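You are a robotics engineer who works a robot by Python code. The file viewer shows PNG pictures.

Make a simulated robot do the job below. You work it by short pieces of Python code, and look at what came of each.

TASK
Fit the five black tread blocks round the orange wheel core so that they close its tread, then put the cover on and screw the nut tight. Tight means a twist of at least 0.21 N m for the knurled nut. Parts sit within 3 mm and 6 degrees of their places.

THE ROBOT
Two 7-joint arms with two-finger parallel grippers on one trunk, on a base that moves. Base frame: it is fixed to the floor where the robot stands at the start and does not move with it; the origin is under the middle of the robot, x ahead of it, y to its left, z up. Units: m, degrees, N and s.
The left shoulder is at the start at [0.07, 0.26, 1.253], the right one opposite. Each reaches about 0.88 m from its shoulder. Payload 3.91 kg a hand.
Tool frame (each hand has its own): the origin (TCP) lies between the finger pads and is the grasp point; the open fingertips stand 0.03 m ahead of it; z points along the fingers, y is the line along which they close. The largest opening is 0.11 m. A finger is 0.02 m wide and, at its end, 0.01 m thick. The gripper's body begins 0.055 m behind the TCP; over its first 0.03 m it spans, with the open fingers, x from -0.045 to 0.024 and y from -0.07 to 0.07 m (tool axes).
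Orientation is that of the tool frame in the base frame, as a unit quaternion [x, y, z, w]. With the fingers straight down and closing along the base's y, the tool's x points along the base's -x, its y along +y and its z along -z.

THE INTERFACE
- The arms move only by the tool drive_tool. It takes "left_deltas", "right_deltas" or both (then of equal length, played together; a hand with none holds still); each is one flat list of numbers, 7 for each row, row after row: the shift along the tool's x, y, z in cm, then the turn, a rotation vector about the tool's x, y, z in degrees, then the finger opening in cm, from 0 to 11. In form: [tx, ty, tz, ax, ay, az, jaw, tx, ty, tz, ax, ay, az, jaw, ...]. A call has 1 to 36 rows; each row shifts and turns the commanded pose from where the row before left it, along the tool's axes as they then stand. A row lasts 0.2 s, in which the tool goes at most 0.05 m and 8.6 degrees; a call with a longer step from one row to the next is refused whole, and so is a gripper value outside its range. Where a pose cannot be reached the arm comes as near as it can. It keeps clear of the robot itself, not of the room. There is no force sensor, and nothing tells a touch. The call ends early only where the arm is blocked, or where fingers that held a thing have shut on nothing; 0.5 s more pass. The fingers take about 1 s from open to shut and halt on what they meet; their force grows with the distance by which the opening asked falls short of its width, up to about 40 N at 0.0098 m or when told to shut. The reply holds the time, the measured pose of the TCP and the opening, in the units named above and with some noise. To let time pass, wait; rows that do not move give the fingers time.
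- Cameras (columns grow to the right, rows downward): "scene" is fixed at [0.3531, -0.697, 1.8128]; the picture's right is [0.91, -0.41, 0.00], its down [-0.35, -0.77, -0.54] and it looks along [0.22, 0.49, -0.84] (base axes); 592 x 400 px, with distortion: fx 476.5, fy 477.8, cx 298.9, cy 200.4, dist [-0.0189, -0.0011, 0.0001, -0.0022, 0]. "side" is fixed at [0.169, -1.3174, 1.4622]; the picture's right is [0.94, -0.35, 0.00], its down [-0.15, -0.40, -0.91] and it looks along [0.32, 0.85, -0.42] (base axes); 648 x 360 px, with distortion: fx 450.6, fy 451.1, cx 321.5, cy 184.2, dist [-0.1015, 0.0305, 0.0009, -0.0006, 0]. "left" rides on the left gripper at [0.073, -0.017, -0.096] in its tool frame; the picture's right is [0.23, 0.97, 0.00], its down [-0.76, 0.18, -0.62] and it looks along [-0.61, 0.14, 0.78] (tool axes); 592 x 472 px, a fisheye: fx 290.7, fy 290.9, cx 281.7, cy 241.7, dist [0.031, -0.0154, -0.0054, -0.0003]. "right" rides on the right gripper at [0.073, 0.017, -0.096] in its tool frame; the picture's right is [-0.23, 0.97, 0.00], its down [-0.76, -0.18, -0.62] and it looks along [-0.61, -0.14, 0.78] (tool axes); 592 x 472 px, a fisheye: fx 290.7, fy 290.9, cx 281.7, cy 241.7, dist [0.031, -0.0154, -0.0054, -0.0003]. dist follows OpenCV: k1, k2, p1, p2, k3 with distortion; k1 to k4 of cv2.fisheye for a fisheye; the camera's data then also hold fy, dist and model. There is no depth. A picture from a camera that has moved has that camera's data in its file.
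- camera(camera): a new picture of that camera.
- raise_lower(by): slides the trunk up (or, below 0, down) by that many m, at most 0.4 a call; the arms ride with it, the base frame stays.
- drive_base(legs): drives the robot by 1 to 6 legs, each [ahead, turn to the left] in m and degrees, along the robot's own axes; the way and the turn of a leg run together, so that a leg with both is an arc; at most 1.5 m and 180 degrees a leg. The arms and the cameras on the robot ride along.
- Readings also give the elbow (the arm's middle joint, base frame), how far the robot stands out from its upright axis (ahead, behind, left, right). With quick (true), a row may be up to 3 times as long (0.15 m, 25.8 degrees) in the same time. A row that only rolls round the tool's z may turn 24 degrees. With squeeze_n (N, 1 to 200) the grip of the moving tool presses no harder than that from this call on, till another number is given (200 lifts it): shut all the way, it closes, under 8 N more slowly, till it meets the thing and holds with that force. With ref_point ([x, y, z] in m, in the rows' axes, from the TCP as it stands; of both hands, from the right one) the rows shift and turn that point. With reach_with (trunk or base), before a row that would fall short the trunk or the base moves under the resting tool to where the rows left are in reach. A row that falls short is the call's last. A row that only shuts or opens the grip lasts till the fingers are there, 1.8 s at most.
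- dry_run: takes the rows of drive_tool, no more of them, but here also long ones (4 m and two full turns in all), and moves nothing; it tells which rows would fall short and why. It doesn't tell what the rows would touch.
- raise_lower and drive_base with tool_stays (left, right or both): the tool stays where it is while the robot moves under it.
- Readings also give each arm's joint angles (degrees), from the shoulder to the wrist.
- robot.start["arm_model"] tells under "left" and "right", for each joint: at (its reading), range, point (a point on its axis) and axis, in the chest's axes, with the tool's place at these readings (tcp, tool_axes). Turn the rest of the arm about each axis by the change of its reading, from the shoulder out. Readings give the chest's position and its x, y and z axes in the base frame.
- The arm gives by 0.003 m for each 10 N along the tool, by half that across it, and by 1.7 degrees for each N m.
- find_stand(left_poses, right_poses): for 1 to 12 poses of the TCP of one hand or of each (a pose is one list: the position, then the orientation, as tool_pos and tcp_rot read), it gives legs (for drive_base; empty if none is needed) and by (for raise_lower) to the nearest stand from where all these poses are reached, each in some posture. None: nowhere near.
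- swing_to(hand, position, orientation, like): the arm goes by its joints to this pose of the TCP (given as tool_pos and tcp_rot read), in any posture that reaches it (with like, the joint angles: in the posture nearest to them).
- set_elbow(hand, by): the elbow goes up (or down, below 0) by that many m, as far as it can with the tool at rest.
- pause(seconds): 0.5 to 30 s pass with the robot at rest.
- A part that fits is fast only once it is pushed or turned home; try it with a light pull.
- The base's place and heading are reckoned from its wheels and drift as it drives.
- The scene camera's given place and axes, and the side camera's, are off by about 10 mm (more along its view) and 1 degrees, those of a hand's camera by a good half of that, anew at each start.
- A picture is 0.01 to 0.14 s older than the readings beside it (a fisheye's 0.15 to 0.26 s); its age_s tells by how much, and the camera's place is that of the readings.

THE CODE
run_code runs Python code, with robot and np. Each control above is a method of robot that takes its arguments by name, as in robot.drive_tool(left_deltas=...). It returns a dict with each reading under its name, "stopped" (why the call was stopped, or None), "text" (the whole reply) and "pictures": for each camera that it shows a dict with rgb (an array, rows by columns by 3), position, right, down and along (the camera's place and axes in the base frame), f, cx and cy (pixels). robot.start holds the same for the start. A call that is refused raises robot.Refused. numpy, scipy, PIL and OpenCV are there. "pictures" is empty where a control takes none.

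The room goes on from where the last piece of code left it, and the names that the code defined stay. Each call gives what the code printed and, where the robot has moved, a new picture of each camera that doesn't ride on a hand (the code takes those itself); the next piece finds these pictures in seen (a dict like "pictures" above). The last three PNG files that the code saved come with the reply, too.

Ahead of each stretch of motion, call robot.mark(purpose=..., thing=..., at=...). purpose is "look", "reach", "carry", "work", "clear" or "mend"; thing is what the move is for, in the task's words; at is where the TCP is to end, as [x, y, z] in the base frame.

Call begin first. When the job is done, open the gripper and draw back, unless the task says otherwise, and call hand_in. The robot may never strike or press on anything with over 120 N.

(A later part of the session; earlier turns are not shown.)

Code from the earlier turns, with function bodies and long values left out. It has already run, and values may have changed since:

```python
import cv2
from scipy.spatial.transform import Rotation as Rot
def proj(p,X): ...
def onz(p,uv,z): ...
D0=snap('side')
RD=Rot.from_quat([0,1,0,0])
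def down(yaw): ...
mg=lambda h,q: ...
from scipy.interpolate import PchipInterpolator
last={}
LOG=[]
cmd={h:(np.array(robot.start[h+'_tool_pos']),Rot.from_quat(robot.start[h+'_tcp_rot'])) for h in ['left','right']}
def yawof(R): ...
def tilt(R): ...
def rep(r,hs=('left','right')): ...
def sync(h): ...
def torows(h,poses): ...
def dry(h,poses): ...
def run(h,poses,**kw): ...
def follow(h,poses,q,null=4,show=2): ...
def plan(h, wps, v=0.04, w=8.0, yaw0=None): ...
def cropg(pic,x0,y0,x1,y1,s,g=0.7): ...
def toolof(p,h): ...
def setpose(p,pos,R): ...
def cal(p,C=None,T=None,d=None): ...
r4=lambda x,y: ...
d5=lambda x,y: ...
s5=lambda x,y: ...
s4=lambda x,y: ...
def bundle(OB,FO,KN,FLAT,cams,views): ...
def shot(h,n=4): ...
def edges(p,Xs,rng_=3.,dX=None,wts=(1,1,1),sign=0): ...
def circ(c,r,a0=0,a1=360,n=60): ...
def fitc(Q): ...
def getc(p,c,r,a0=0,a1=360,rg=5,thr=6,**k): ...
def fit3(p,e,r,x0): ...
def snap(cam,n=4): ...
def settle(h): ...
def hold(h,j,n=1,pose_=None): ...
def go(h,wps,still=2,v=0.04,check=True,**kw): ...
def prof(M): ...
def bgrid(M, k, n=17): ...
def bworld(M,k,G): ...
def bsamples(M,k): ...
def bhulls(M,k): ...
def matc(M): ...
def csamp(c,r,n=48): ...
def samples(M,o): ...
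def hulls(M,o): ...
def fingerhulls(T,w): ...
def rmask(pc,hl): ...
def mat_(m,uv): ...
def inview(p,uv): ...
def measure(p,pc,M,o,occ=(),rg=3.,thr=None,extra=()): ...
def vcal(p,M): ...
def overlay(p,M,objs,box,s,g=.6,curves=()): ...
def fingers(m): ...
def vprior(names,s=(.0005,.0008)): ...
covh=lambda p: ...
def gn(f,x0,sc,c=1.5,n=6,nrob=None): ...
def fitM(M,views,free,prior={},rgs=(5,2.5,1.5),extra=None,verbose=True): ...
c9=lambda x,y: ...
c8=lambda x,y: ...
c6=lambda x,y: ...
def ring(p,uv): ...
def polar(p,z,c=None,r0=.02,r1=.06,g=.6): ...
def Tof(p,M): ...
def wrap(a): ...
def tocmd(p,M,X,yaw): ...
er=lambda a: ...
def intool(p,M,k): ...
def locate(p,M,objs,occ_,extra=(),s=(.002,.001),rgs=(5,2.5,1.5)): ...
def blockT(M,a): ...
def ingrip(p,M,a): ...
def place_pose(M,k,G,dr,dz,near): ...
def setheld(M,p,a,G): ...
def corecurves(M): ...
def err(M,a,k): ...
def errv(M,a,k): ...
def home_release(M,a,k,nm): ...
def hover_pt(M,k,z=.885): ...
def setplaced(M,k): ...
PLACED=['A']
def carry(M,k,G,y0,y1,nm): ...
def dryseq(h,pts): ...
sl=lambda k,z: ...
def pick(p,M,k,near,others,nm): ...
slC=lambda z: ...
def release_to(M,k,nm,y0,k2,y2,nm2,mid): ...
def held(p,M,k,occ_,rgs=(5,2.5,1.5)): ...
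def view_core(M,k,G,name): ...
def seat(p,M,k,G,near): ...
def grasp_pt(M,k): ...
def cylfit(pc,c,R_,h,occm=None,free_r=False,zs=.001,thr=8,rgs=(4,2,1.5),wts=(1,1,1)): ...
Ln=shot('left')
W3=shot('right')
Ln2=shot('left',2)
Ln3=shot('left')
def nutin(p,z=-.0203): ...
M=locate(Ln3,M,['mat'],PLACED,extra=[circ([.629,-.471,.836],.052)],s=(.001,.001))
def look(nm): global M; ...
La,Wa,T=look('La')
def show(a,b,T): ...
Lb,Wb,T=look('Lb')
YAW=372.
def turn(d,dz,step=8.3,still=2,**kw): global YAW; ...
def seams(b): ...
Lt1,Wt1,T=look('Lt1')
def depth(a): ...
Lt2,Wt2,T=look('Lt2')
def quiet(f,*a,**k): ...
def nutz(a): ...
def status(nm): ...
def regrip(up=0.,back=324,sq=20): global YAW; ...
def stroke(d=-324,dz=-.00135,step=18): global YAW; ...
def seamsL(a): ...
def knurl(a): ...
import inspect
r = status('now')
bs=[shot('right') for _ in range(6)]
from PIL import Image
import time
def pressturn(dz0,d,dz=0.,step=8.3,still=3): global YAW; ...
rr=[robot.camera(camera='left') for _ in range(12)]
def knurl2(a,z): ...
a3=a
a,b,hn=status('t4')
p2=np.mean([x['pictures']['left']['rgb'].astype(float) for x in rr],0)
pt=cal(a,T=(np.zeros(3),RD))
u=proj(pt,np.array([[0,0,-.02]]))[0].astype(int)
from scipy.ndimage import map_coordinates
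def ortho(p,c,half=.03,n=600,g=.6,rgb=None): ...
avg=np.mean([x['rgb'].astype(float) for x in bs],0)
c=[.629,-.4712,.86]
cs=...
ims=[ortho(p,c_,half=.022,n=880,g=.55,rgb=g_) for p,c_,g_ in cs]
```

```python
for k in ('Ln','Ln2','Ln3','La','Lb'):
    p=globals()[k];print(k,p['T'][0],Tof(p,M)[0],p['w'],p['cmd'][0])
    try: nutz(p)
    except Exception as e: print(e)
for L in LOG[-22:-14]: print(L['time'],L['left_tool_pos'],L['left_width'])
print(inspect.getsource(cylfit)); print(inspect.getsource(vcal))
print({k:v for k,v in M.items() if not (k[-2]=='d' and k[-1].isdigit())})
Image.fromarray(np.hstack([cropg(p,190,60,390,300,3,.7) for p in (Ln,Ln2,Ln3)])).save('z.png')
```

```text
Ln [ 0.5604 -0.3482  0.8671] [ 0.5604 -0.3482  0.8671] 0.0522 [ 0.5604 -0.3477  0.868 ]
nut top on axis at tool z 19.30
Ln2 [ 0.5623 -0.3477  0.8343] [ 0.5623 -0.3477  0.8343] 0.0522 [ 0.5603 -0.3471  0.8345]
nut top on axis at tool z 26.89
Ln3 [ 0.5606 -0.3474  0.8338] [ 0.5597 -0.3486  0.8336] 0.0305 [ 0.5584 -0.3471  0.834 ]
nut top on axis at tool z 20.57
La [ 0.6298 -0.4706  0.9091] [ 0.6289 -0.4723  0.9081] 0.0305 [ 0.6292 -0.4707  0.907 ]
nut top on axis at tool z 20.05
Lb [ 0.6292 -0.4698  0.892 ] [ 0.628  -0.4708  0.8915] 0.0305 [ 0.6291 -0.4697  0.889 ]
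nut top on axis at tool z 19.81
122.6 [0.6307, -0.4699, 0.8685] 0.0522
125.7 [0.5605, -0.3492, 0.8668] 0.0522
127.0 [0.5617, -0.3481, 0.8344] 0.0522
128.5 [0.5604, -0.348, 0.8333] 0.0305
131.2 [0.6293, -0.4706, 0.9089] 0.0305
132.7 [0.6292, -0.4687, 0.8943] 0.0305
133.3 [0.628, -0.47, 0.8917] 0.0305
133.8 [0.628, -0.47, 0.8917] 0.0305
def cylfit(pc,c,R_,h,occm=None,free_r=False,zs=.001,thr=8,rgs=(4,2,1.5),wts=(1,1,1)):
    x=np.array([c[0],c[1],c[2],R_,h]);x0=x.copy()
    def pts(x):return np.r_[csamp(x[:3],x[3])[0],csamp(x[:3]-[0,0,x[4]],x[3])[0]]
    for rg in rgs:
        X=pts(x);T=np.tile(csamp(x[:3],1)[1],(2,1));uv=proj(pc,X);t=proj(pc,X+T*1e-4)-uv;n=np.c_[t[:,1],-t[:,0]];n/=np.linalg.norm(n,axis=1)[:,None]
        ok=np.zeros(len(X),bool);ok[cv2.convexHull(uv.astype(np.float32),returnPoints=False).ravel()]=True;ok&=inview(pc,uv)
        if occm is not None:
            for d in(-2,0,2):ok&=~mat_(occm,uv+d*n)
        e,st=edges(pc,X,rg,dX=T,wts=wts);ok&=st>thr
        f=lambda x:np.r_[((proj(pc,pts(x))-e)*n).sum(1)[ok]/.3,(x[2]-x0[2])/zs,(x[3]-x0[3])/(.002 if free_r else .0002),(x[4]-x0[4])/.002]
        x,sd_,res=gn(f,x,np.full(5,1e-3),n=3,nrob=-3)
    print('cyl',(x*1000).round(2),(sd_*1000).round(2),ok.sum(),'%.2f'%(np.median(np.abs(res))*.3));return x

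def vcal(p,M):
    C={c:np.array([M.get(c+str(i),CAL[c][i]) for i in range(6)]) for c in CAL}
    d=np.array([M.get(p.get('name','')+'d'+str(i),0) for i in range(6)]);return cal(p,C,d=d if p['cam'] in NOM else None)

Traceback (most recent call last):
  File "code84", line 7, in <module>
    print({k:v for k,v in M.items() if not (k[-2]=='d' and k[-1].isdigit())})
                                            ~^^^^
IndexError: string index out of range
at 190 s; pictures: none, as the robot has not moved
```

```python
print({k:round(float(v),4) for k,v in M.items() if not (len(k)>1 and k[-2]=='d' and k[-1].isdigit())})
Image.fromarray(np.hstack([cropg(p,0,0,592,472,1.6,.8) for p in (a,b)])).save('a.png')
sd=quiet(shot,'side')
Image.fromarray(np.hstack([cropg(sd,340,90,540,330,4,.7),cropg(D0,140,60,340,300,4,.7)])).save('z.png')
print(last['text'])
```

```text
{'ri': 0.0307, 'rm': 0.0446, 'ro': 0.0541, 'H': 0.0229, 'ch': 0.0046, 'gap': 0.0015, 'zt': 0.8025, 'mx': 0.6288, 'my': -0.4708, 'ma': 21.5157, 'ms': 0.1255, 'mz': 0.7993, 'cR': 0.0501, 'cz0': 0.8021, 'cz1': 0.8091, 'Ax': 0.629, 'Ay': -0.4712, 'Aa': 109.5, 'Aw': 96.0, 'Bx': 0.6289, 'By': -0.471, 'Ba': 37.5, 'Bw': 48.0, 'Cx': 0.6289, 'Cy': -0.471, 'Ca': 337.5, 'Cw': 72.0, 'Dx': 0.6289, 'Dy': -0.471, 'Da': 259.5, 'Dw': 84.0, 'Ex': 0.6289, 'Ey': -0.471, 'Ea': 187.5, 'Ew': 60.0, 'left0': -0.004, 'left1': -0.0022, 'left2': 0.0033, 'left3': -0.0076, 'left4': 0.0014, 'left5': 0.0166, 'right0': 0.0019, 'right1': -0.0002, 'right2': -0.006, 'right3': -0.0093, 'right4': -0.0052, 'right5': 0.0025, 'fx': -0.0005, 'fy': 0.0005, 'fz': 0.0, 'eb': -0.0419, 'ax': 0.6288, 'ay': -0.47, 'aa': 109.2396, 'aw': 96.0, 'az': 0.8076, 'arx': -0.8722, 'ary': 0.0518, 'Az': 0.8068, 'bx': 0.6284, 'by': -0.4709, 'ba': 37.6103, 'bw': 48.0, 'bz': 0.8068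, 'brx': -0.2808, 'bry': -0.2051, 'Bz': 0.8068, 'kx': 0.6287, 'ky': -0.4712, 'kz': 0.8095, 'ka': -22.3525, 'kw': 72.0, 'krx': -0.3746, 'kry': 0.5834, 'cx': 0.6289, 'cy': -0.471, 'Cz': 0.8068, 'ex': 0.6272, 'ey': -0.4709, 'ea': -172.3478, 'ew': 60.0, 'ez': 0.8091, 'erx': -0.6057, 'ery': 0.1328, 'Ez': 0.8068, 'dx': 0.6287, 'dy': -0.4707, 'da': -100.1089, 'dw': 84.0, 'dz': 0.8082, 'drx': 0.4182, 'dry': 0.2293, 'Dz': 0.8068}
time: 190.2
left_tool_pos: [0.6293, -0.4702, 0.8806]
left_tcp_rot: [0.828, -0.56, 0.001, 0.002]
left_width: 0.0295
left_joint angles: [75.8, -13.2, -118.2, 97.1, -66.6, -16.7, -102.0]
left_elbow: [0.527, -0.2828, 1.2393]
right_tool_pos: [0.8447, -0.4518, 0.9238]
right_tcp_rot: [0.632, 0.755, -0.122, -0.124]
right_width: 0.0333
right_joint angles: [83.9, 33.0, -116.5, 94.5, -53.7, 11.6, -75.2]
right_elbow: [0.9926, -0.6385, 1.2933]
left joints allow a turn about the tool's z of: [80.0, -280.0]
trunk travel left (down, up): [-0.854, 0.086]
robot x, y, heading: [0.4019, -0.7057, 54.1]
stands out: [0.58, 0.284, 0.329, 0.523]
chest position: [0.4009, -0.7043, 1.3441]
chest axes: [[0.5871, 0.8095, 0.0005], [-0.8095, 0.5871, -0.0001], [-0.0004, -0.0003, 1.0]]
at 190 s; pictures: a.png, z.png
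```

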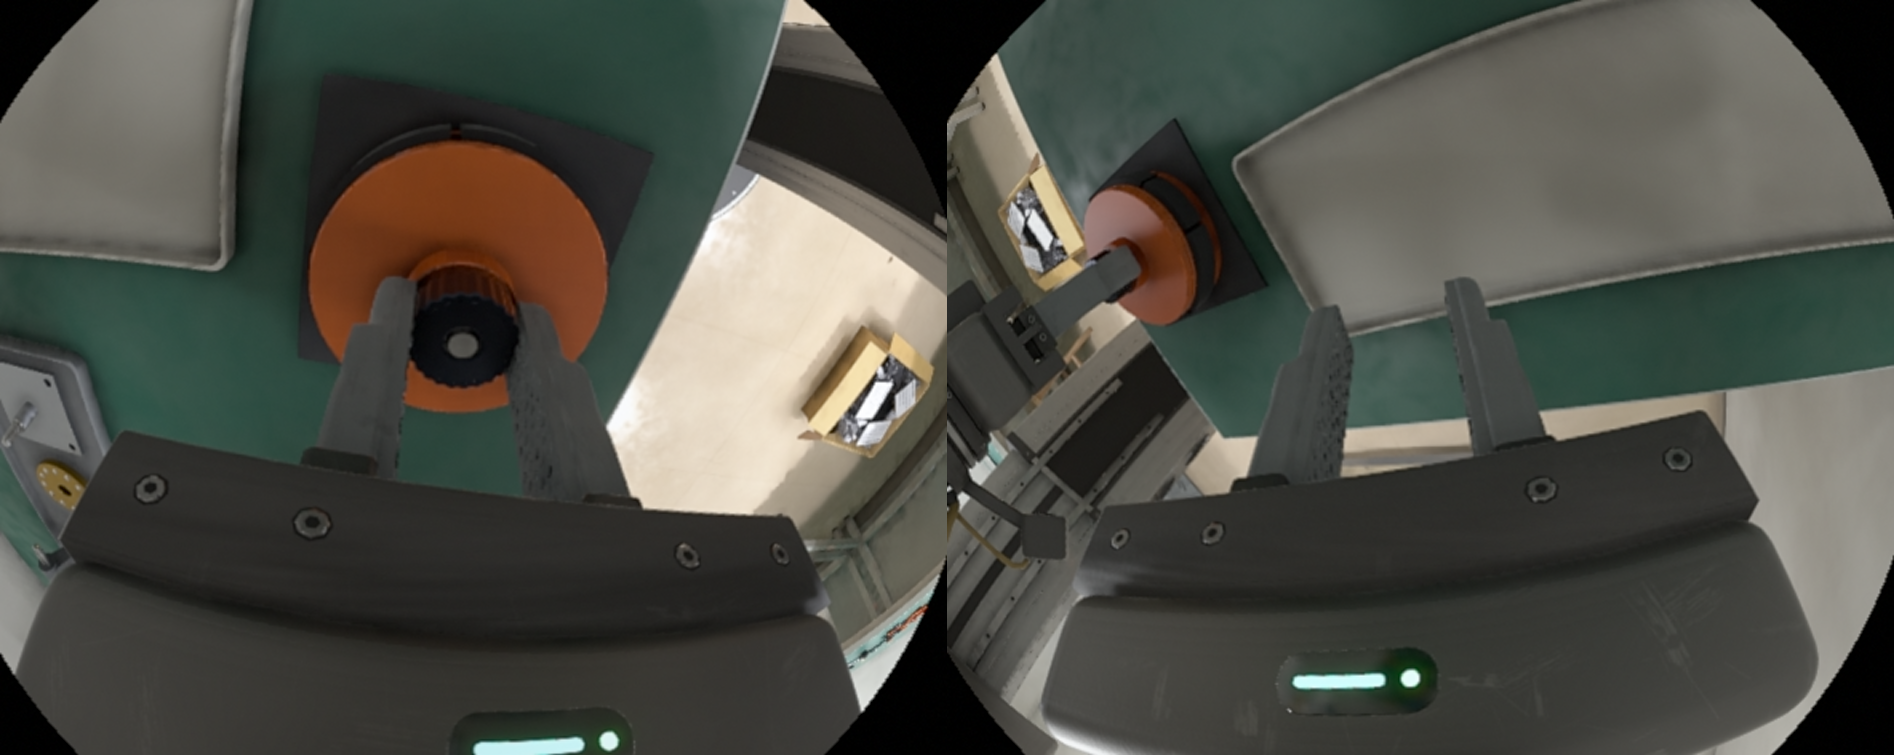

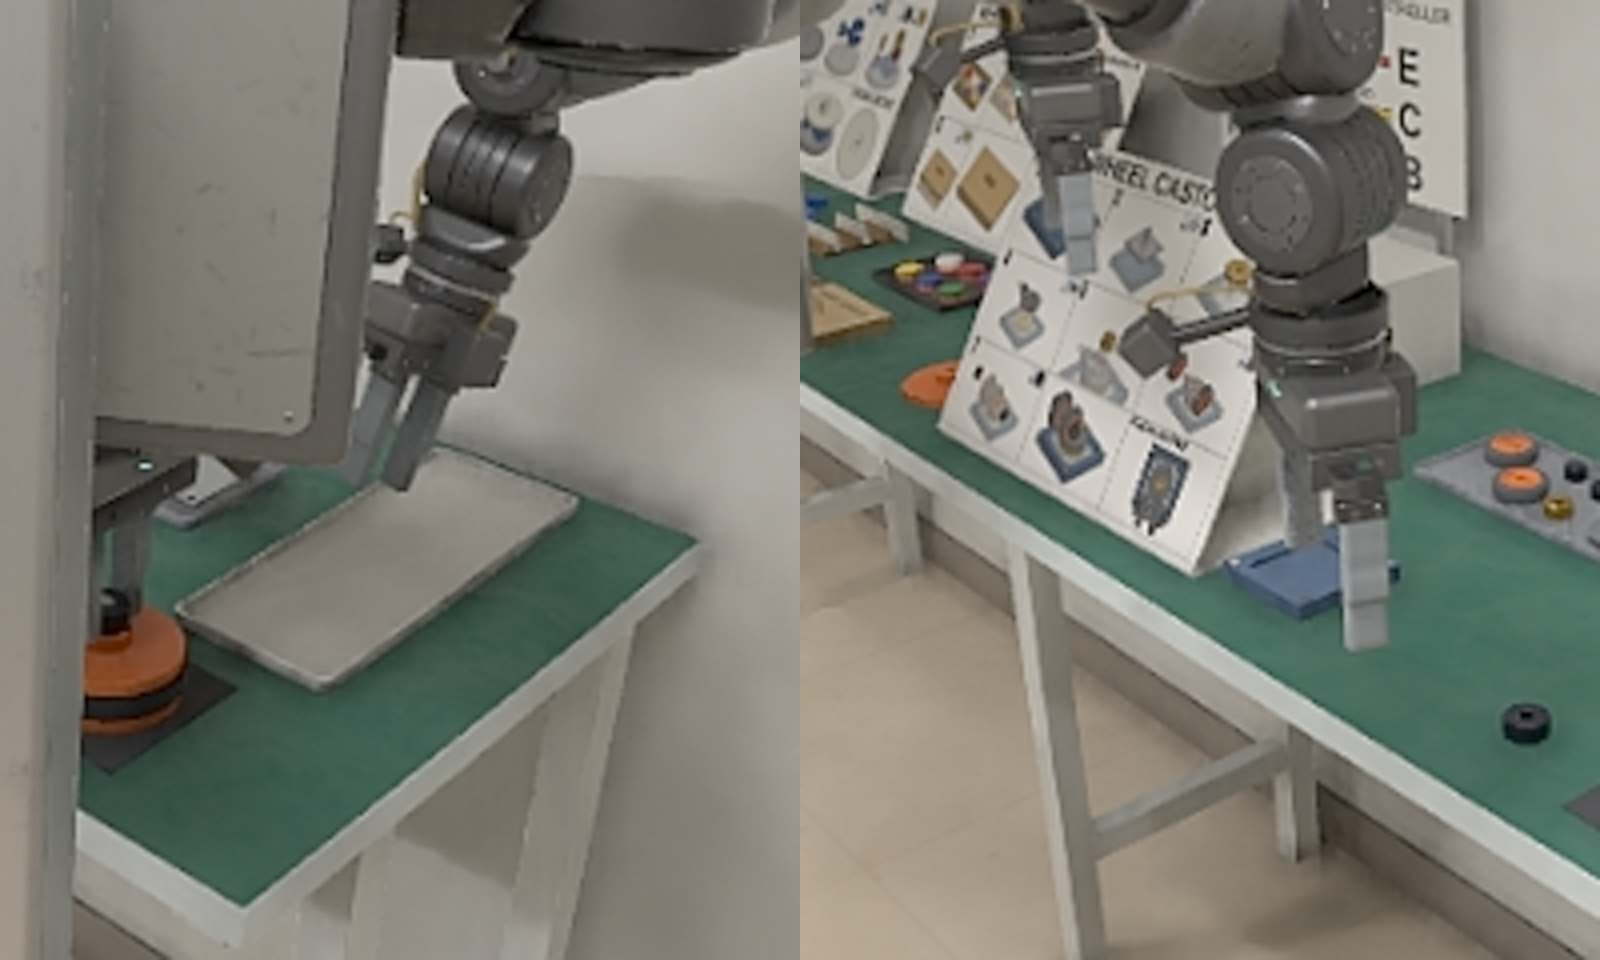

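```python
WC=np.array([.6302,-.4717])
def holdpose(phi,beta,camup,rc=.045,dz=0.,back=0.):
    u=np.array([np.cos(np.radians(phi)),np.sin(np.radians(phi)),0]);s,c=np.sin(np.radians(beta)),np.cos(np.radians(beta))
    z=-u*c-np.array([0,0,s]);up=-u*s+np.array([0,0,c]);x=up if camup else -up
    R=Rot.from_matrix(np.c_[x,np.cross(z,x),z]);con=np.r_[WC,.8363+dz]+u*(rc+back)
    return con+up*.01-z*.03,R
for camup,beta in((1,20),(1,25),(0,33)):
    for phi in(-45,-25,-5,15,35):
        p,R=holdpose(phi,beta,camup);p1,_=holdpose(phi,beta,camup,dz=.03,back=.06)
        rows=torows('right',[(p1,R,0),(p,R,0)])
        t=robot.dry_run(right_deltas=rows)['text']
        print(camup,beta,phi,'rot %.0f'%np.degrees((cmd['right'][1].inv()*R).magnitude()),t[:420].replace('\n',' | '))
am=robot.start['arm_model']['right'];print(am)
```

```text
1 20 -45 rot 73 every row is in reach
1 20 -25 rot 80 every row is in reach
1 20 -5 rot 90 every row is in reach
1 20 15 rot 103 every row is in reach
1 20 35 rot 117 right hand would fall short: row 1, 2 (row 1: joint 3 at its end (1 is at the shoulder); short by 0.017 m and 15.0 degrees; another posture of the arm reaches the last pose; with reach_with the robot looks for a place from which the rows are in reach)
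1 25 -45 rot 68 every row is in reach
1 25 -25 rot 76 every row is in reach
1 25 -5 rot 88 every row is in reach
1 25 15 rot 101 every row is in reach
1 25 35 rot 116 right hand would fall short: row 1, 2 (row 1: joint 3, 7 at its end (1 is at the shoulder); short by 0.012 m and 11.0 degrees; another posture of the arm reaches the last pose; with reach_with the robot looks for a place from which the rows are in reach)
0 33 -45 rot 141 every row is in reach
0 33 -25 rot 124 every row is in reach
0 33 -5 rot 108 every row is in reach
0 33 15 rot 93 every row is in reach
0 33 35 rot 79 every row is in reach
{'at': [-25.73, 119.57, 10.74, 121.15, -61.08, 13.61, 134.21], 'range': [[-66.0, 170.0], [-23.0, 147.0], [-147.0, 147.0], [2.0, 144.0], [-84.0, 84.0], [-115.0, 115.0], [-172.0, 172.0]], 'point': [[0.0698, -0.1875, 0.0001], [0.0698, -0.2598, 0.0001], [0.0941, -0.3586, 0.0506], [0.1805, -0.5861, 0.1598], [0.3656, -0.485, 0.058], [0.3783, -0.4981, -0.0173], [0.3783, -0.4981, -0.0723]], 'axis': [[0.0, -1.0, 0.0003], [-0.9009, 0.0001, 0.434], [0.2141, -0.8697, 0.4448], [0.2029, 0.485, 0.8506], [0.6776, -0.6967, 0.2356], [0.7169, 0.6972, 0.0], [0.0002, -0.0003, -1.0]], 'slides': [False, False, False, False, False, False, False], 'tcp': [0.3783, -0.4981, -0.2073], 'tool_axes': [[-1.0, 0.0001, -0.0002], [0.0001, 1.0, -0.0003], [0.0002, -0.0003, -1.0]]}
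at 190 s; pictures: scene, side
```

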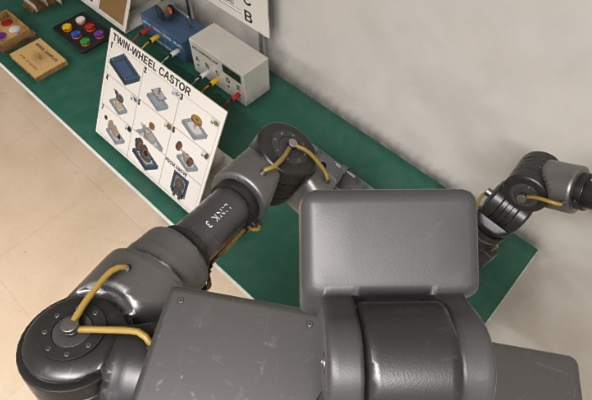

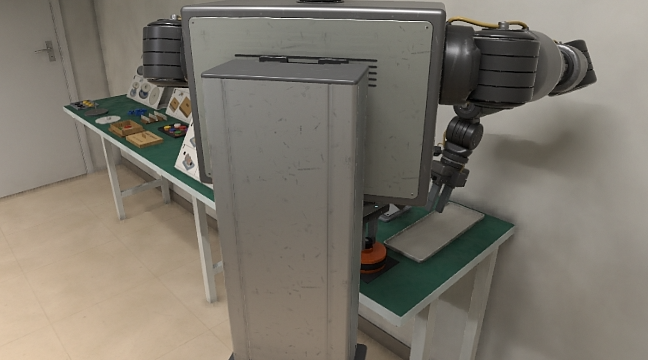

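```python
from scipy.optimize import least_squares
CP=np.array(last['chest position']);CA=np.array(last['chest axes']).T
def fkR(q):
    R=np.eye(3);t=np.zeros(3);P=[]
    for i in range(7):
        p_=np.array(am['point'][i]);P.append(R@p_+t);Ri=Rot.from_rotvec(np.array(am['axis'][i])*np.radians(q[i]-am['at'][i])).as_matrix()
        t=R@(p_-Ri@p_)+t;R=R@Ri
    return CP+CA@(R@np.array(am['tcp'])+t),Rot.from_matrix(CA@R@np.array(am['tool_axes']).T),CP+np.array(P)@CA.T
q0=np.array(last['right_joint angles']);print(fkR(q0)[0],fkR(q0)[2][3])
def ikR(p,R):
    def f(q):
        a_,b_,_=fkR(q);return np.r_[(a_-p)*1e3,(b_*R.inv()).as_rotvec(degrees=True)*3,(q-q0)*.02]
    rg=np.array(am['range']);return least_squares(f,q0,bounds=(rg[:,0]+2,rg[:,1]-2)).x
def dry2(p,R,p1):
    rr_=torows('right',[(p1,R,0),(p,R,0)])+[0,0,0,0,0,0,0]*16
    ll=[0,0,0,0,0,0,0]*2+[0,0,0,0,0,30,0]*2+[0,0,0,0,0,-23,4.0]*14
    return robot.dry_run(right_deltas=rr_,left_deltas=ll)['text']
for camup,beta,phi in((1,18,-35),(1,22,-35),(1,26,-35),(1,32,-35),(1,45,-35),(0,33,-5),(0,33,15),(0,37,15),(0,42,15),(0,50,15)):
    p,R=holdpose(phi,beta,camup);p1,_=holdpose(phi,beta,camup,dz=.03,back=.06);q=ikR(p,R)
    print(camup,beta,phi,q.round(0),'elbow',fkR(q)[2][3].round(2),dry2(p,R,p1)[:300])
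pc=vcal(b,M)
print('tray corners',onz(pc,np.array([[(1233-947)/1.6,160/1.6],[(1345-947)/1.6,340/1.6]]),.810))
ps_=cal(sd);print('bench corners',onz(ps_,np.array([[340+702/4,90+540/4],[340+240/4,90+908/4]]),.7995))
```

```text
[ 0.8455 -0.4519  0.9238] [ 0.9935 -0.641   1.2955]
1 18 -35 [  46.   45. -114.   97.    7.   25. -146.] elbow [ 0.97 -0.79  1.14] every row is in reach
1 22 -35 [  48.   46. -115.  100.    5.   19. -145.] elbow [ 0.97 -0.78  1.14] every row is in reach
1 26 -35 [  50.   46. -116.  103.    3.   14. -145.] elbow [ 0.98 -0.78  1.15] every row is in reach
1 32 -35 [  53.   46. -116.  107.   -1.    6. -143.] elbow [ 0.98 -0.77  1.16] every row is in reach
1 45 -35 [  59.   43. -117.  114.  -11.  -11. -136.] elbow [ 0.99 -0.74  1.18] every row is in reach
0 33 -5 [ 51.  34. -90.  87. -50.  25.  14.] elbow [ 0.95 -0.7   1.14] every row is in reach
0 33 15 [ 59.  19. -97.  67. -68.  36.  -7.] elbow [ 0.91 -0.6   1.15] every row is in reach
0 37 15 [ 59.  21. -97.  73. -66.  31.  -2.] elbow [ 0.92 -0.61  1.16] every row is in reach
0 42 15 [ 61.  22. -98.  79. -63.  25.   3.] elbow [ 0.93 -0.61  1.16] every row is in reach
0 50 15 [  63.   23. -100.   87.  -61.   16.   10.] elbow [ 0.93 -0.61  1.17] every row is in reach
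tray corners [[ 0.7123 -0.4195  0.81  ]
 [ 0.767  -0.5325  0.81  ]]
bench corners [[ 1.1005 -0.4728  0.7995]
 [ 0.593  -0.6824  0.7995]]
at 190 s; pictures: scene, side
```

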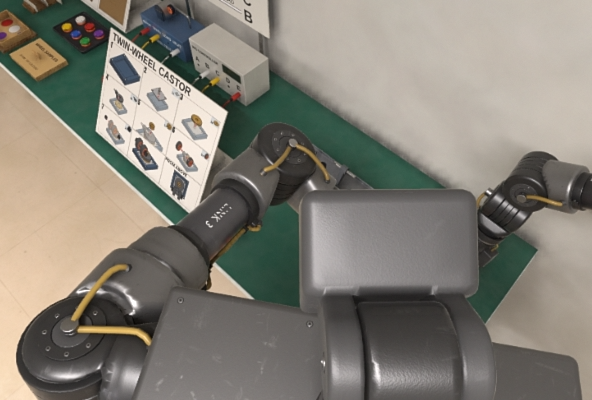

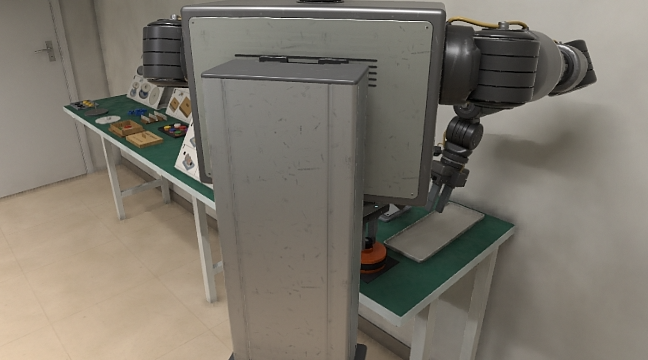

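```python
from scipy.spatial import cKDTree
from scipy.spatial.transform import Slerp
def boxpts(lo,hi,s=.004):
    g=np.meshgrid(*[np.linspace(l,h_,max(2,int((h_-l)/s)+1)) for l,h_ in zip(lo,hi)]);return np.stack([x.ravel() for x in g],1)
def handpts(h,w):
    sg=-1 if h=='left' else 1
    Rc=np.array([[-.23*sg,.97,0],[-.76,-.18*sg,-.62],[-.61,-.14*sg,.78]])
    fing=np.r_[boxpts([-.01,w/2,.004],[.01,w/2+.01,.03],.002),boxpts([-.01,w/2,-.055],[.01,w/2+.015,.004])]
    fing=np.r_[fing,fing*[1,-1,1]]
    body=np.r_[boxpts([-.045,-.07,-.115],[.026,.07,-.055]),boxpts([-.045,-.045,-.24],[.045,.045,-.115],.008),np.array([.073,.017*sg,-.096])+boxpts([-.015,-.015,-.032],[.015,.015,.002],.003)@Rc]
    return fing,body
PHI,BETA,UC=-42,15,.038
pH,RH=holdpose(PHI,BETA,1,rc=UC);pA,_=holdpose(PHI,BETA,1,rc=UC,dz=.008);pB,_=holdpose(PHI,BETA,1,rc=UC,dz=.022,back=.05)
p0,R0r=cmd['right'];sl=Slerp([0,1],Rot.concatenate([R0r,RH]));ang=np.degrees((R0r.inv()*RH).magnitude());print(ang)
n=14;k=np.arange(n)+.5;wt=np.minimum(1,np.minimum(k,n-k)/2);ss=np.cumsum(wt)/wt.sum()
fp=PchipInterpolator([0,.78,1],[p0,pB,pA]);wr=np.clip(np.minimum(k/1.2,(12.3-k)/1.5),0,1);sr=np.cumsum(wr)/wr.sum()
PS=[(fp(s_),sl(min(1,t_)),3.3) for s_,t_ in zip(ss,sr)]
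lf,lb=handpts('left',.03);pl=np.array([.6296,-.471,.8806]);TL=cKDTree(pl+cmd['left'][1].apply(np.r_[lf,lb]))
rf,rb=handpts('right',.033)
for p,R,_ in PS:
    F=p+R.apply(rf);B=p+R.apply(rb);print(p,'fing %.3f body %.3f  zmin f %.3f b %.3f'%(TL.query(F)[0].min(),TL.query(B)[0].min(),F[:,2].min(),B[:,2].min()))
rows=np.reshape(torows('right',PS),(-1,7));print(np.linalg.norm(rows[:,:3],axis=1).max(),np.linalg.norm(rows[:,3:6],axis=1).max())
lf2,_=handpts('left',.042);TF=cKDTree(pH+RH.apply(rf));TB=cKDTree(pH+RH.apply(rb))
dd=np.array([[T_.query(pl-[0,0,.002]+down(y).apply(np.r_[lf2,lb]))[0].min() for T_ in (TF,TB)] for y in range(50,373,8)]);print('sweep clearance',dd.min(0))
print(robot.dry_run(right_deltas=torows('right',PS+[(pH-[0,0,.004],RH,3.3)]))['text'],ikR(pH,RH).round(0))
```

```text
77.36486196019378
[ 0.8416 -0.4589  0.9237] fing 0.106 body 0.091  zmin f 0.886 b 0.947
[ 0.8313 -0.4775  0.9198] fing 0.095 body 0.080  zmin f 0.881 b 0.937
[ 0.8175 -0.4982  0.9145] fing 0.086 body 0.079  zmin f 0.876 b 0.925
[ 0.8037 -0.5144  0.9093] fing 0.081 body 0.063  zmin f 0.871 b 0.914
[ 0.7899 -0.5267  0.904 ] fing 0.080 body 0.052  zmin f 0.867 b 0.902
[ 0.776  -0.5356  0.8987] fing 0.079 body 0.051  zmin f 0.863 b 0.891
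[ 0.7621 -0.5417  0.8935] fing 0.076 body 0.058  zmin f 0.860 b 0.881
[ 0.7482 -0.5455  0.8882] fing 0.076 body 0.067  zmin f 0.858 b 0.871
[ 0.7342 -0.5475  0.8829] fing 0.077 body 0.070  zmin f 0.856 b 0.861
[ 0.7202 -0.5482  0.8776] fing 0.066 body 0.062  zmin f 0.854 b 0.852
[ 0.7062 -0.5454  0.8723] fing 0.053 body 0.057  zmin f 0.853 b 0.844
[ 0.6922 -0.5324  0.867 ] fing 0.034 body 0.046  zmin f 0.850 b 0.838
[ 0.6816 -0.5193  0.8631] fing 0.019 body 0.036  zmin f 0.846 b 0.834
[ 0.6781 -0.5148  0.8617] fing 0.014 body 0.033  zmin f 0.844 b 0.832
2.533711898328893 7.065284197277978
sweep clearance [0.0051 0.0329]
every row is in reach [  40.   46. -112.   99.   15.   22. -146.]
at 190 s; pictures: scene, side
```

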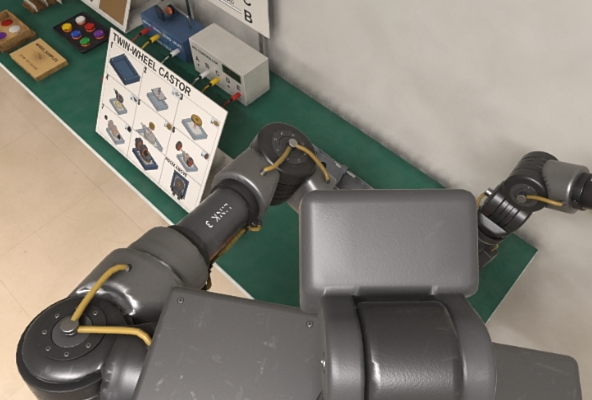

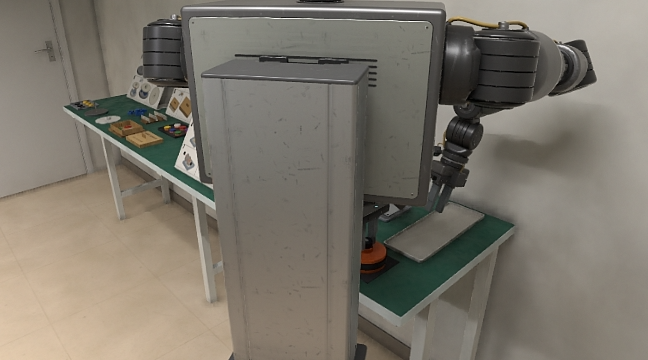

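```python
robot.mark(purpose="reach",thing="wheel, to hold it still for the nut",at=[float(x) for x in pH])
r4=run('right',PS+[PS[-1]]*2)
print(r4['left_tool_pos'],yawof(Rot.from_quat(r4['left_tcp_rot'])),r4['chest position'])
aH=shot('left');bH=shot('right');aH['name']='aH';bH['name']='bH'
def ov(p,box,s):
    im=cropg(p,*box,s,.7).copy();pc=vcal(p,M)
    for c_,r_ in(([*WC,.8363],.0501),([*WC,.848],.0177),([*WC,.8635],.0153)):
        uv=(proj(pc,circ(c_,r_))-box[:2]+.5)*s-.5;cv2.polylines(im,[uv.astype(np.int32)],True,(0,255,255),1)
    return im
u=proj(vcal(bH,M),np.array([[*WC,.84]]))[0].astype(int);print(u)
Image.fromarray(np.hstack([ov(aH,(168,50,408,290),4),ov(bH,(u[0]-120,u[1]-110,u[0]+120,u[1]+130),4)])).save('a.png')
```

```text
t 193.5 stopped None
right [0.6771, -0.5134, 0.8604] yaw -40.77 tilt [-41.04  37.16] w 0.0333 q [40.9, 46.0, -113.0, 100.0, 15.7, 20.9, -145.4] | cmd [ 0.6781 -0.5148  0.8617] -42.00
[0.6293, -0.4702, 0.8806] 111.18957285056779 [0.3992, -0.706, 1.3433]
frame drift [0.03 0.05 0.06] [0. 0. 0.]
shot left cam-tool [ 0.63   -0.469   0.8812] 111.22 [ 0.08 -0.15]
frame drift [0.01 0.02 0.02] [0. 0. 0.]
shot right cam-tool [ 0.6762 -0.5133  0.859 ] -40.78 [-40.97  37.22]
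[280 174]
at 194 s; pictures: scene, side, a.png
```

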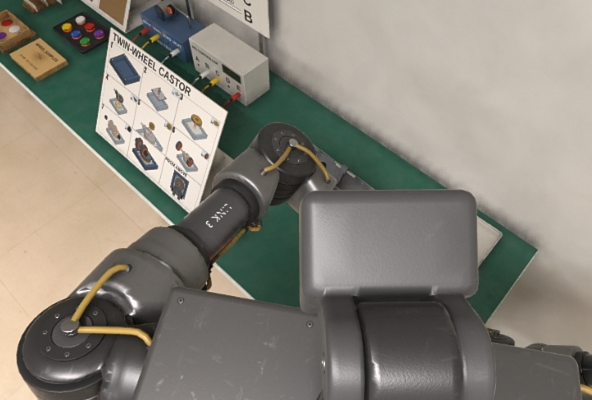

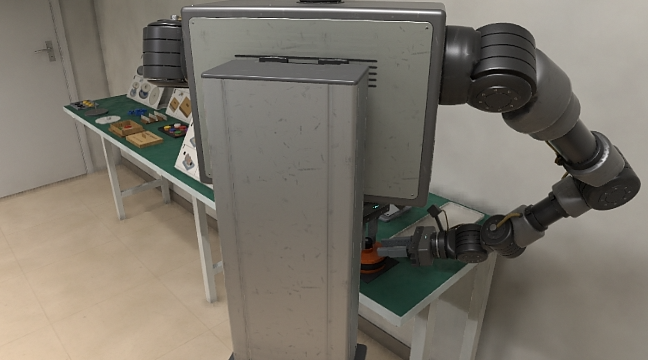

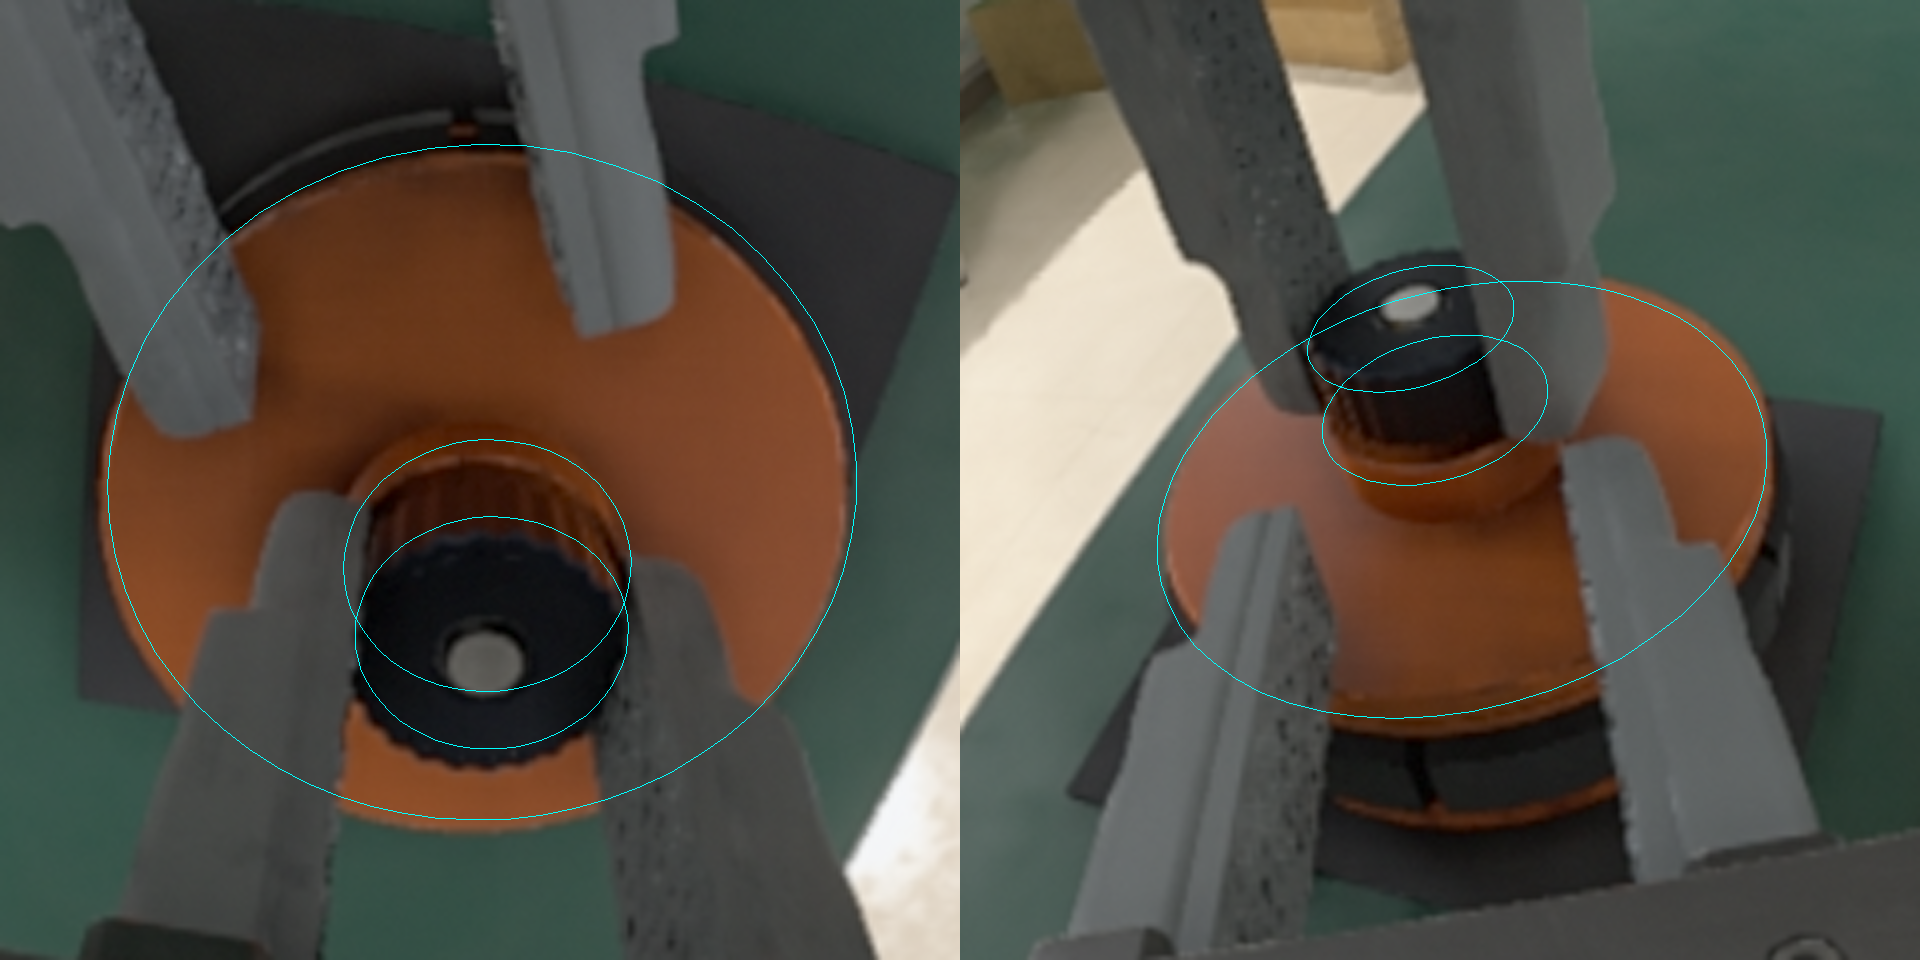

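```python
hl=[np.r_[circ([*WC,.836],.053),circ([*WC,.803],.057)]]
TLh=(np.array([.6296,-.4717,.8803]),aH['T'][1])
M=locate(bH,M,['mat'],PLACED,extra=hl+fingerhulls(TLh,.03),s=(.002,.003),rgs=(6,3,1.5))
TR=Tof(bH,M);print('right tool by vision',TR[0],'cmd',cmd['right'][0])
pc=vcal(bH,M)
occ=rmask(pc,fingerhulls(TLh,.03)+fingerhulls(TR,.0333))
xd=cylfit(pc,[*WC,.8363],.050,.007,occ,zs=.003,wts=(1,0,0),thr=12,rgs=(6,3,1.5))
F=TR[0]+TR[1].apply(rf);i=F[:,2].argmin();print('lowest finger point above disc',F[i,2]-xd[2],'radial',(F[i,:2]-xd[:2])@[np.cos(np.radians(PHI)),np.sin(np.radians(PHI))],'lateral',(TR[0][:2]-xd[:2])@[-np.sin(np.radians(PHI)),np.cos(np.radians(PHI))])
avg2=np.mean([quiet(shot,'right')['rgb'].astype(float) for _ in range(4)],0)
im=ortho(bH,[xd[0],xd[1],xd[2]+.0157],half=.022,n=880,g=.5,rgb=avg2)
pr=im[:,420:480].astype(float).mean(1)
for k,col in enumerate([(255,0,0),(0,255,0),(0,80,255)]):cv2.polylines(im,[np.c_[pr[:,k]+680,np.arange(880)].astype(np.int32)],False,col,1)
im2=cropg({'rgb':avg2},u[0]-110,u[1]-100,u[0]+110,u[1]+120,4,.6).copy()
for c_,r_ in((xd[:3],xd[3]),(xd[:3]-[0,0,xd[4]],xd[3]),(xd[:3],.0177),(xd[:3]+[0,0,.012],.0177),(xd[:3]+[0,0,.026],.0153)):
    uv=(proj(pc,circ(c_,r_))-[u[0]-110,u[1]-100]+.5)*4-.5;cv2.polylines(im2,[uv.astype(np.int32)],True,(0,255,255),1)
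Image.fromarray(np.hstack([im,im2])).save('z.png')
```

```text
n [[8]] med px 0.087
bHd0 0.0007(0.0003); bHd1 -0.0016(0.0003); bHd2 -0.0011(0.0004); bHd3 -0.0013(0.0023); bHd4 0.0002(0.0029); bHd5 -0.0009(0.0025)
right tool by vision [ 0.6774 -0.5149  0.8586] cmd [ 0.6781 -0.5148  0.8617]
cyl [ 630.41 -471.26  835.81   49.99    7.69] [0.49 0.36 0.49 0.2  0.26] 33 0.10
lowest finger point above disc 0.005235204082673084 radial 0.037666142657050046 lateral -0.0010303541696961081
bH elev 36.3 dist 0.179
at 194 s; pictures: z.png
```

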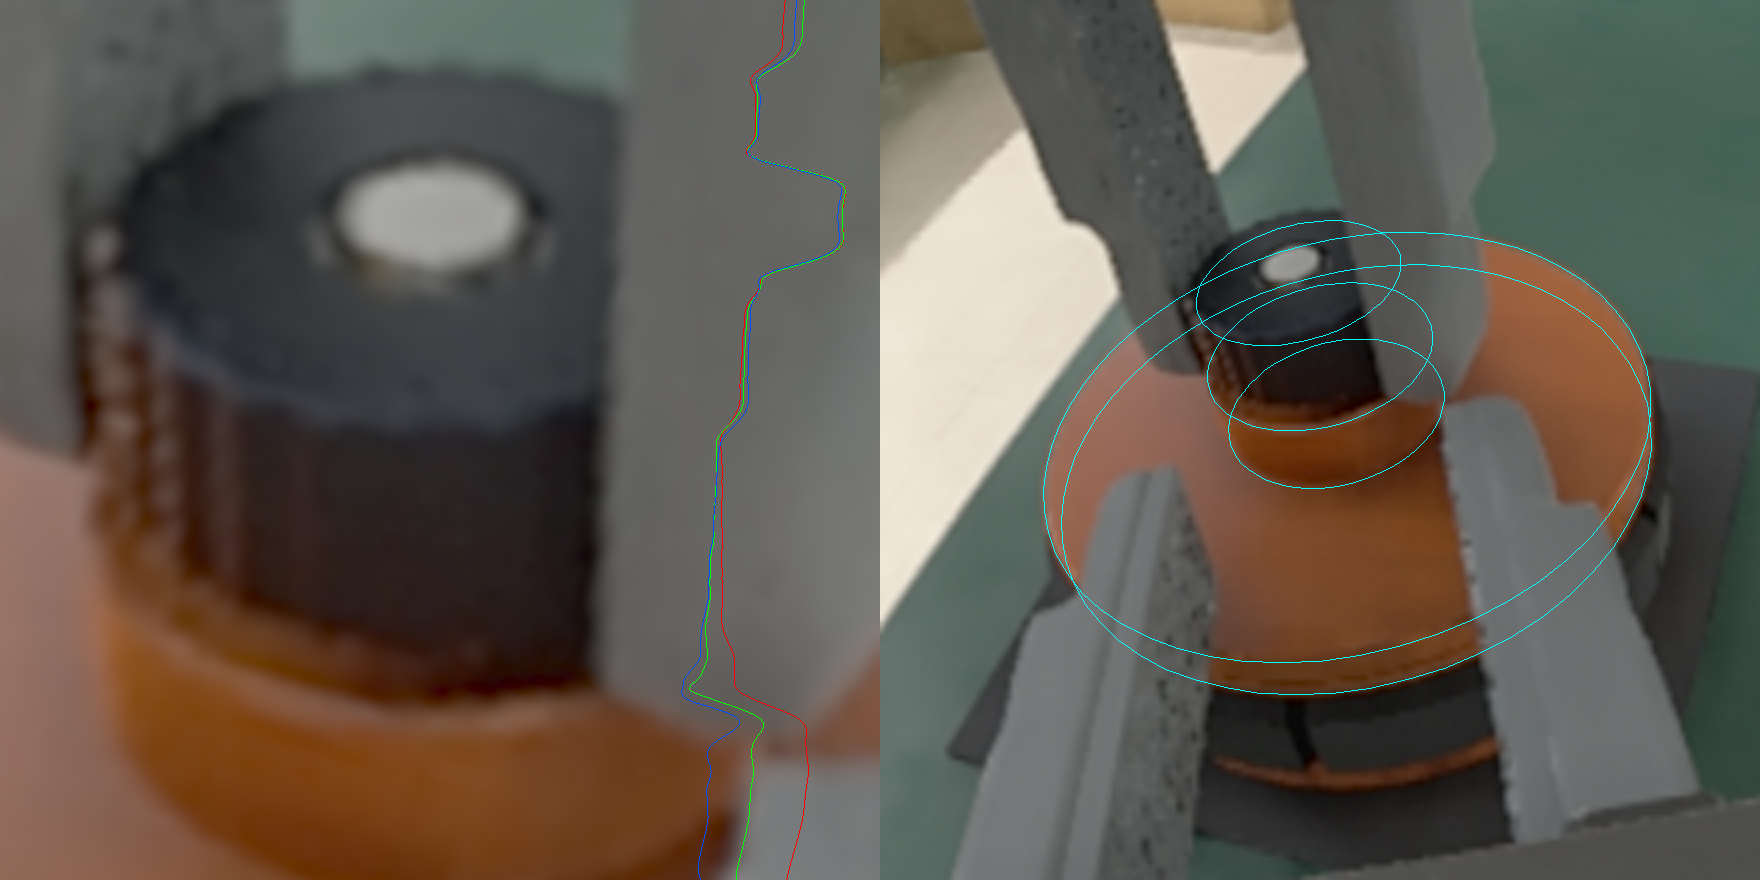

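```python
pA_=cmd['right'][0].copy();pP=pA_-[0,0,.0095]
robot.mark(purpose="work",thing="wheel, held still for the nut",at=[float(x) for x in pP])
r5=run('right',[(pA_-[0,0,.005],RH,3.3),(pA_-[0,0,.008],RH,3.3),(pP,RH,3.3),(pP,RH,3.3)])
def both(nm):
    a_=shot('left');b_=shot('right');a_['name']='aH';b_['name']='bH'
    for p in (a_,b_):
        print(p['cam'],'lag mm',((p['T'][0]-p['cmd'][0])*1e3).round(1),'rot lag (tool axes)',(p['cmd'][1].inv()*p['Tcam'][1]).as_rotvec(degrees=True).round(2),(p['cmd'][1].inv()*p['Tread'][1]).as_rotvec(degrees=True).round(2))
    Image.fromarray(np.hstack([cropg(a_,168,50,408,290,4,.6),cropg(b_,u[0]-120,u[1]-110,u[0]+120,u[1]+130,4,.6)])).save('a.png');return a_,b_
print('before',((bH['T'][0]-bH['cmd'][0])*1e3).round(1),(bH['cmd'][1].inv()*bH['Tcam'][1]).as_rotvec(degrees=True).round(2))
a5,b5=both('p');knurl2(a5,-.018)
```

```text
t 194.4 stopped None
right [0.6759, -0.5131, 0.8551] yaw -41.14 tilt [-41.21  37.25] w 0.0333 q [40.1, 45.4, -112.6, 98.2, 16.3, 22.7, -145.2] | cmd [ 0.6781 -0.5148  0.8522] -42.00
before [-1.4  1.5 -2. ] [-0.25  0.03 -0.32]
frame drift [0.04 0.03 0.04] [0. 0. 0.]
shot left cam-tool [ 0.6299 -0.4689  0.8812] 111.19 [ 0.08 -0.12]
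frame drift [0.02 0.02 0.02] [0. 0. 0.]
shot right cam-tool [ 0.678  -0.5127  0.8551] -40.84 [-41.17  37.3 ]
left lag mm [0.5 0.2 3.8] rot lag (tool axes) [ 0.03  0.14 -0.19] [-0.03  0.16 -0.19]
right lag mm [-1.1  1.9  2.9] rot lag (tool axes) [-0.17  0.86 -0.28] [-0.11  0.82 -0.21]
[ 0.0005  0.0004 -0.0176  0.016   0.014 ] knurl -5.9 (208) 5.8 (585)
at 194 s; pictures: scene, side, a.png
```

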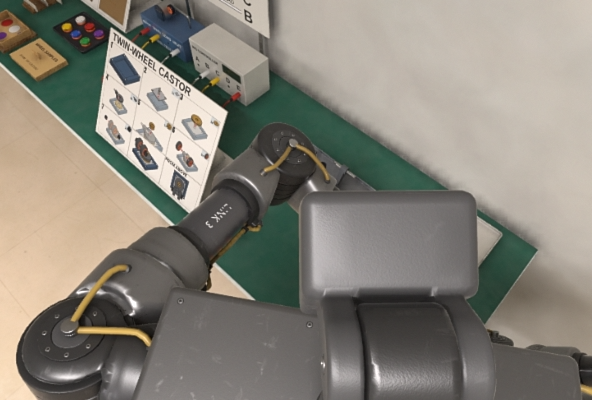

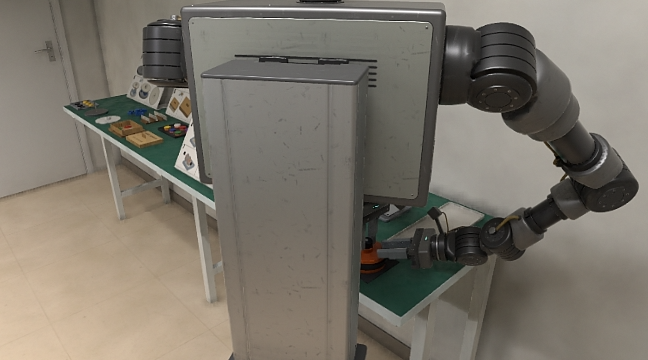

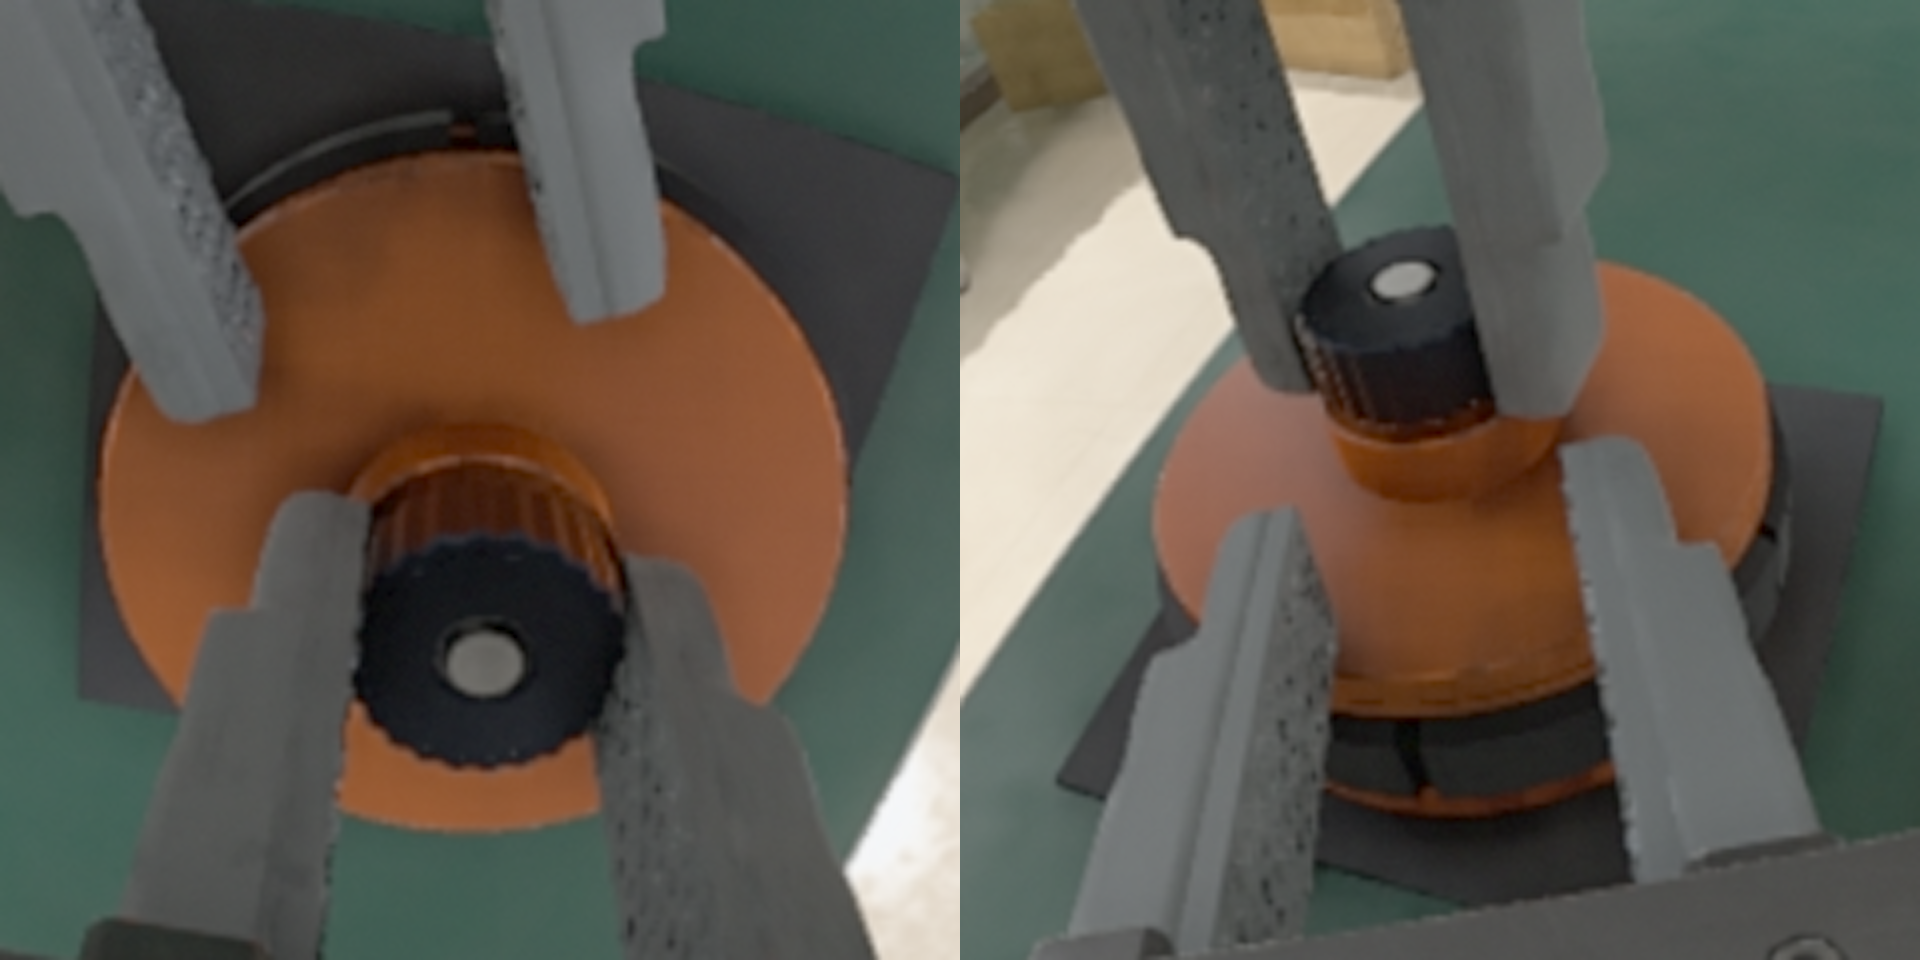

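```python
robot.mark(purpose="work",thing="knurled nut",at=[0.6291,-0.4697,0.880])
p0_=cmd['left'][0]+[0,0,.0015]
r6=run('left',[(p0_,down(YAW-7.5*i),0) for i in range(1,6)]+[(p0_,down(YAW-37.5),0)]*3);YAW-=37.5
a6,b6=both('q');knurl2(a6,-.018)
```

```text
t 196.1 stopped None
left [0.6297, -0.4702, 0.8805] yaw 74.56 tilt [0. 0.] w 0.0295 q [77.6, -14.3, -120.4, 97.5, -64.2, -15.3, -138.0] | cmd [ 0.6291 -0.4697  0.8787] 73.50
frame drift [0.04 0.08 0.09] [0. 0. 0.]
shot left cam-tool [ 0.6305 -0.4685  0.881 ] 74.50 [ 0.07 -0.1 ]
frame drift [0.03 0.02 0.02] [0. 0. 0.]
shot right cam-tool [ 0.6776 -0.5134  0.8536] -40.82 [-41.2   37.31]
left lag mm [1.  0.4 2.1] rot lag (tool axes) [ 0.09  0.07 -1.  ] [ 0.    0.   -1.06]
right lag mm [-1.1  1.5  2. ] rot lag (tool axes) [-0.16  0.94 -0.29] [-0.19  1.   -0.22]
[-0.0003 -0.0003 -0.0173  0.0164  0.0157] knurl -7.3 (249) -6.7 (247)
at 196 s; pictures: scene, side, a.png
```

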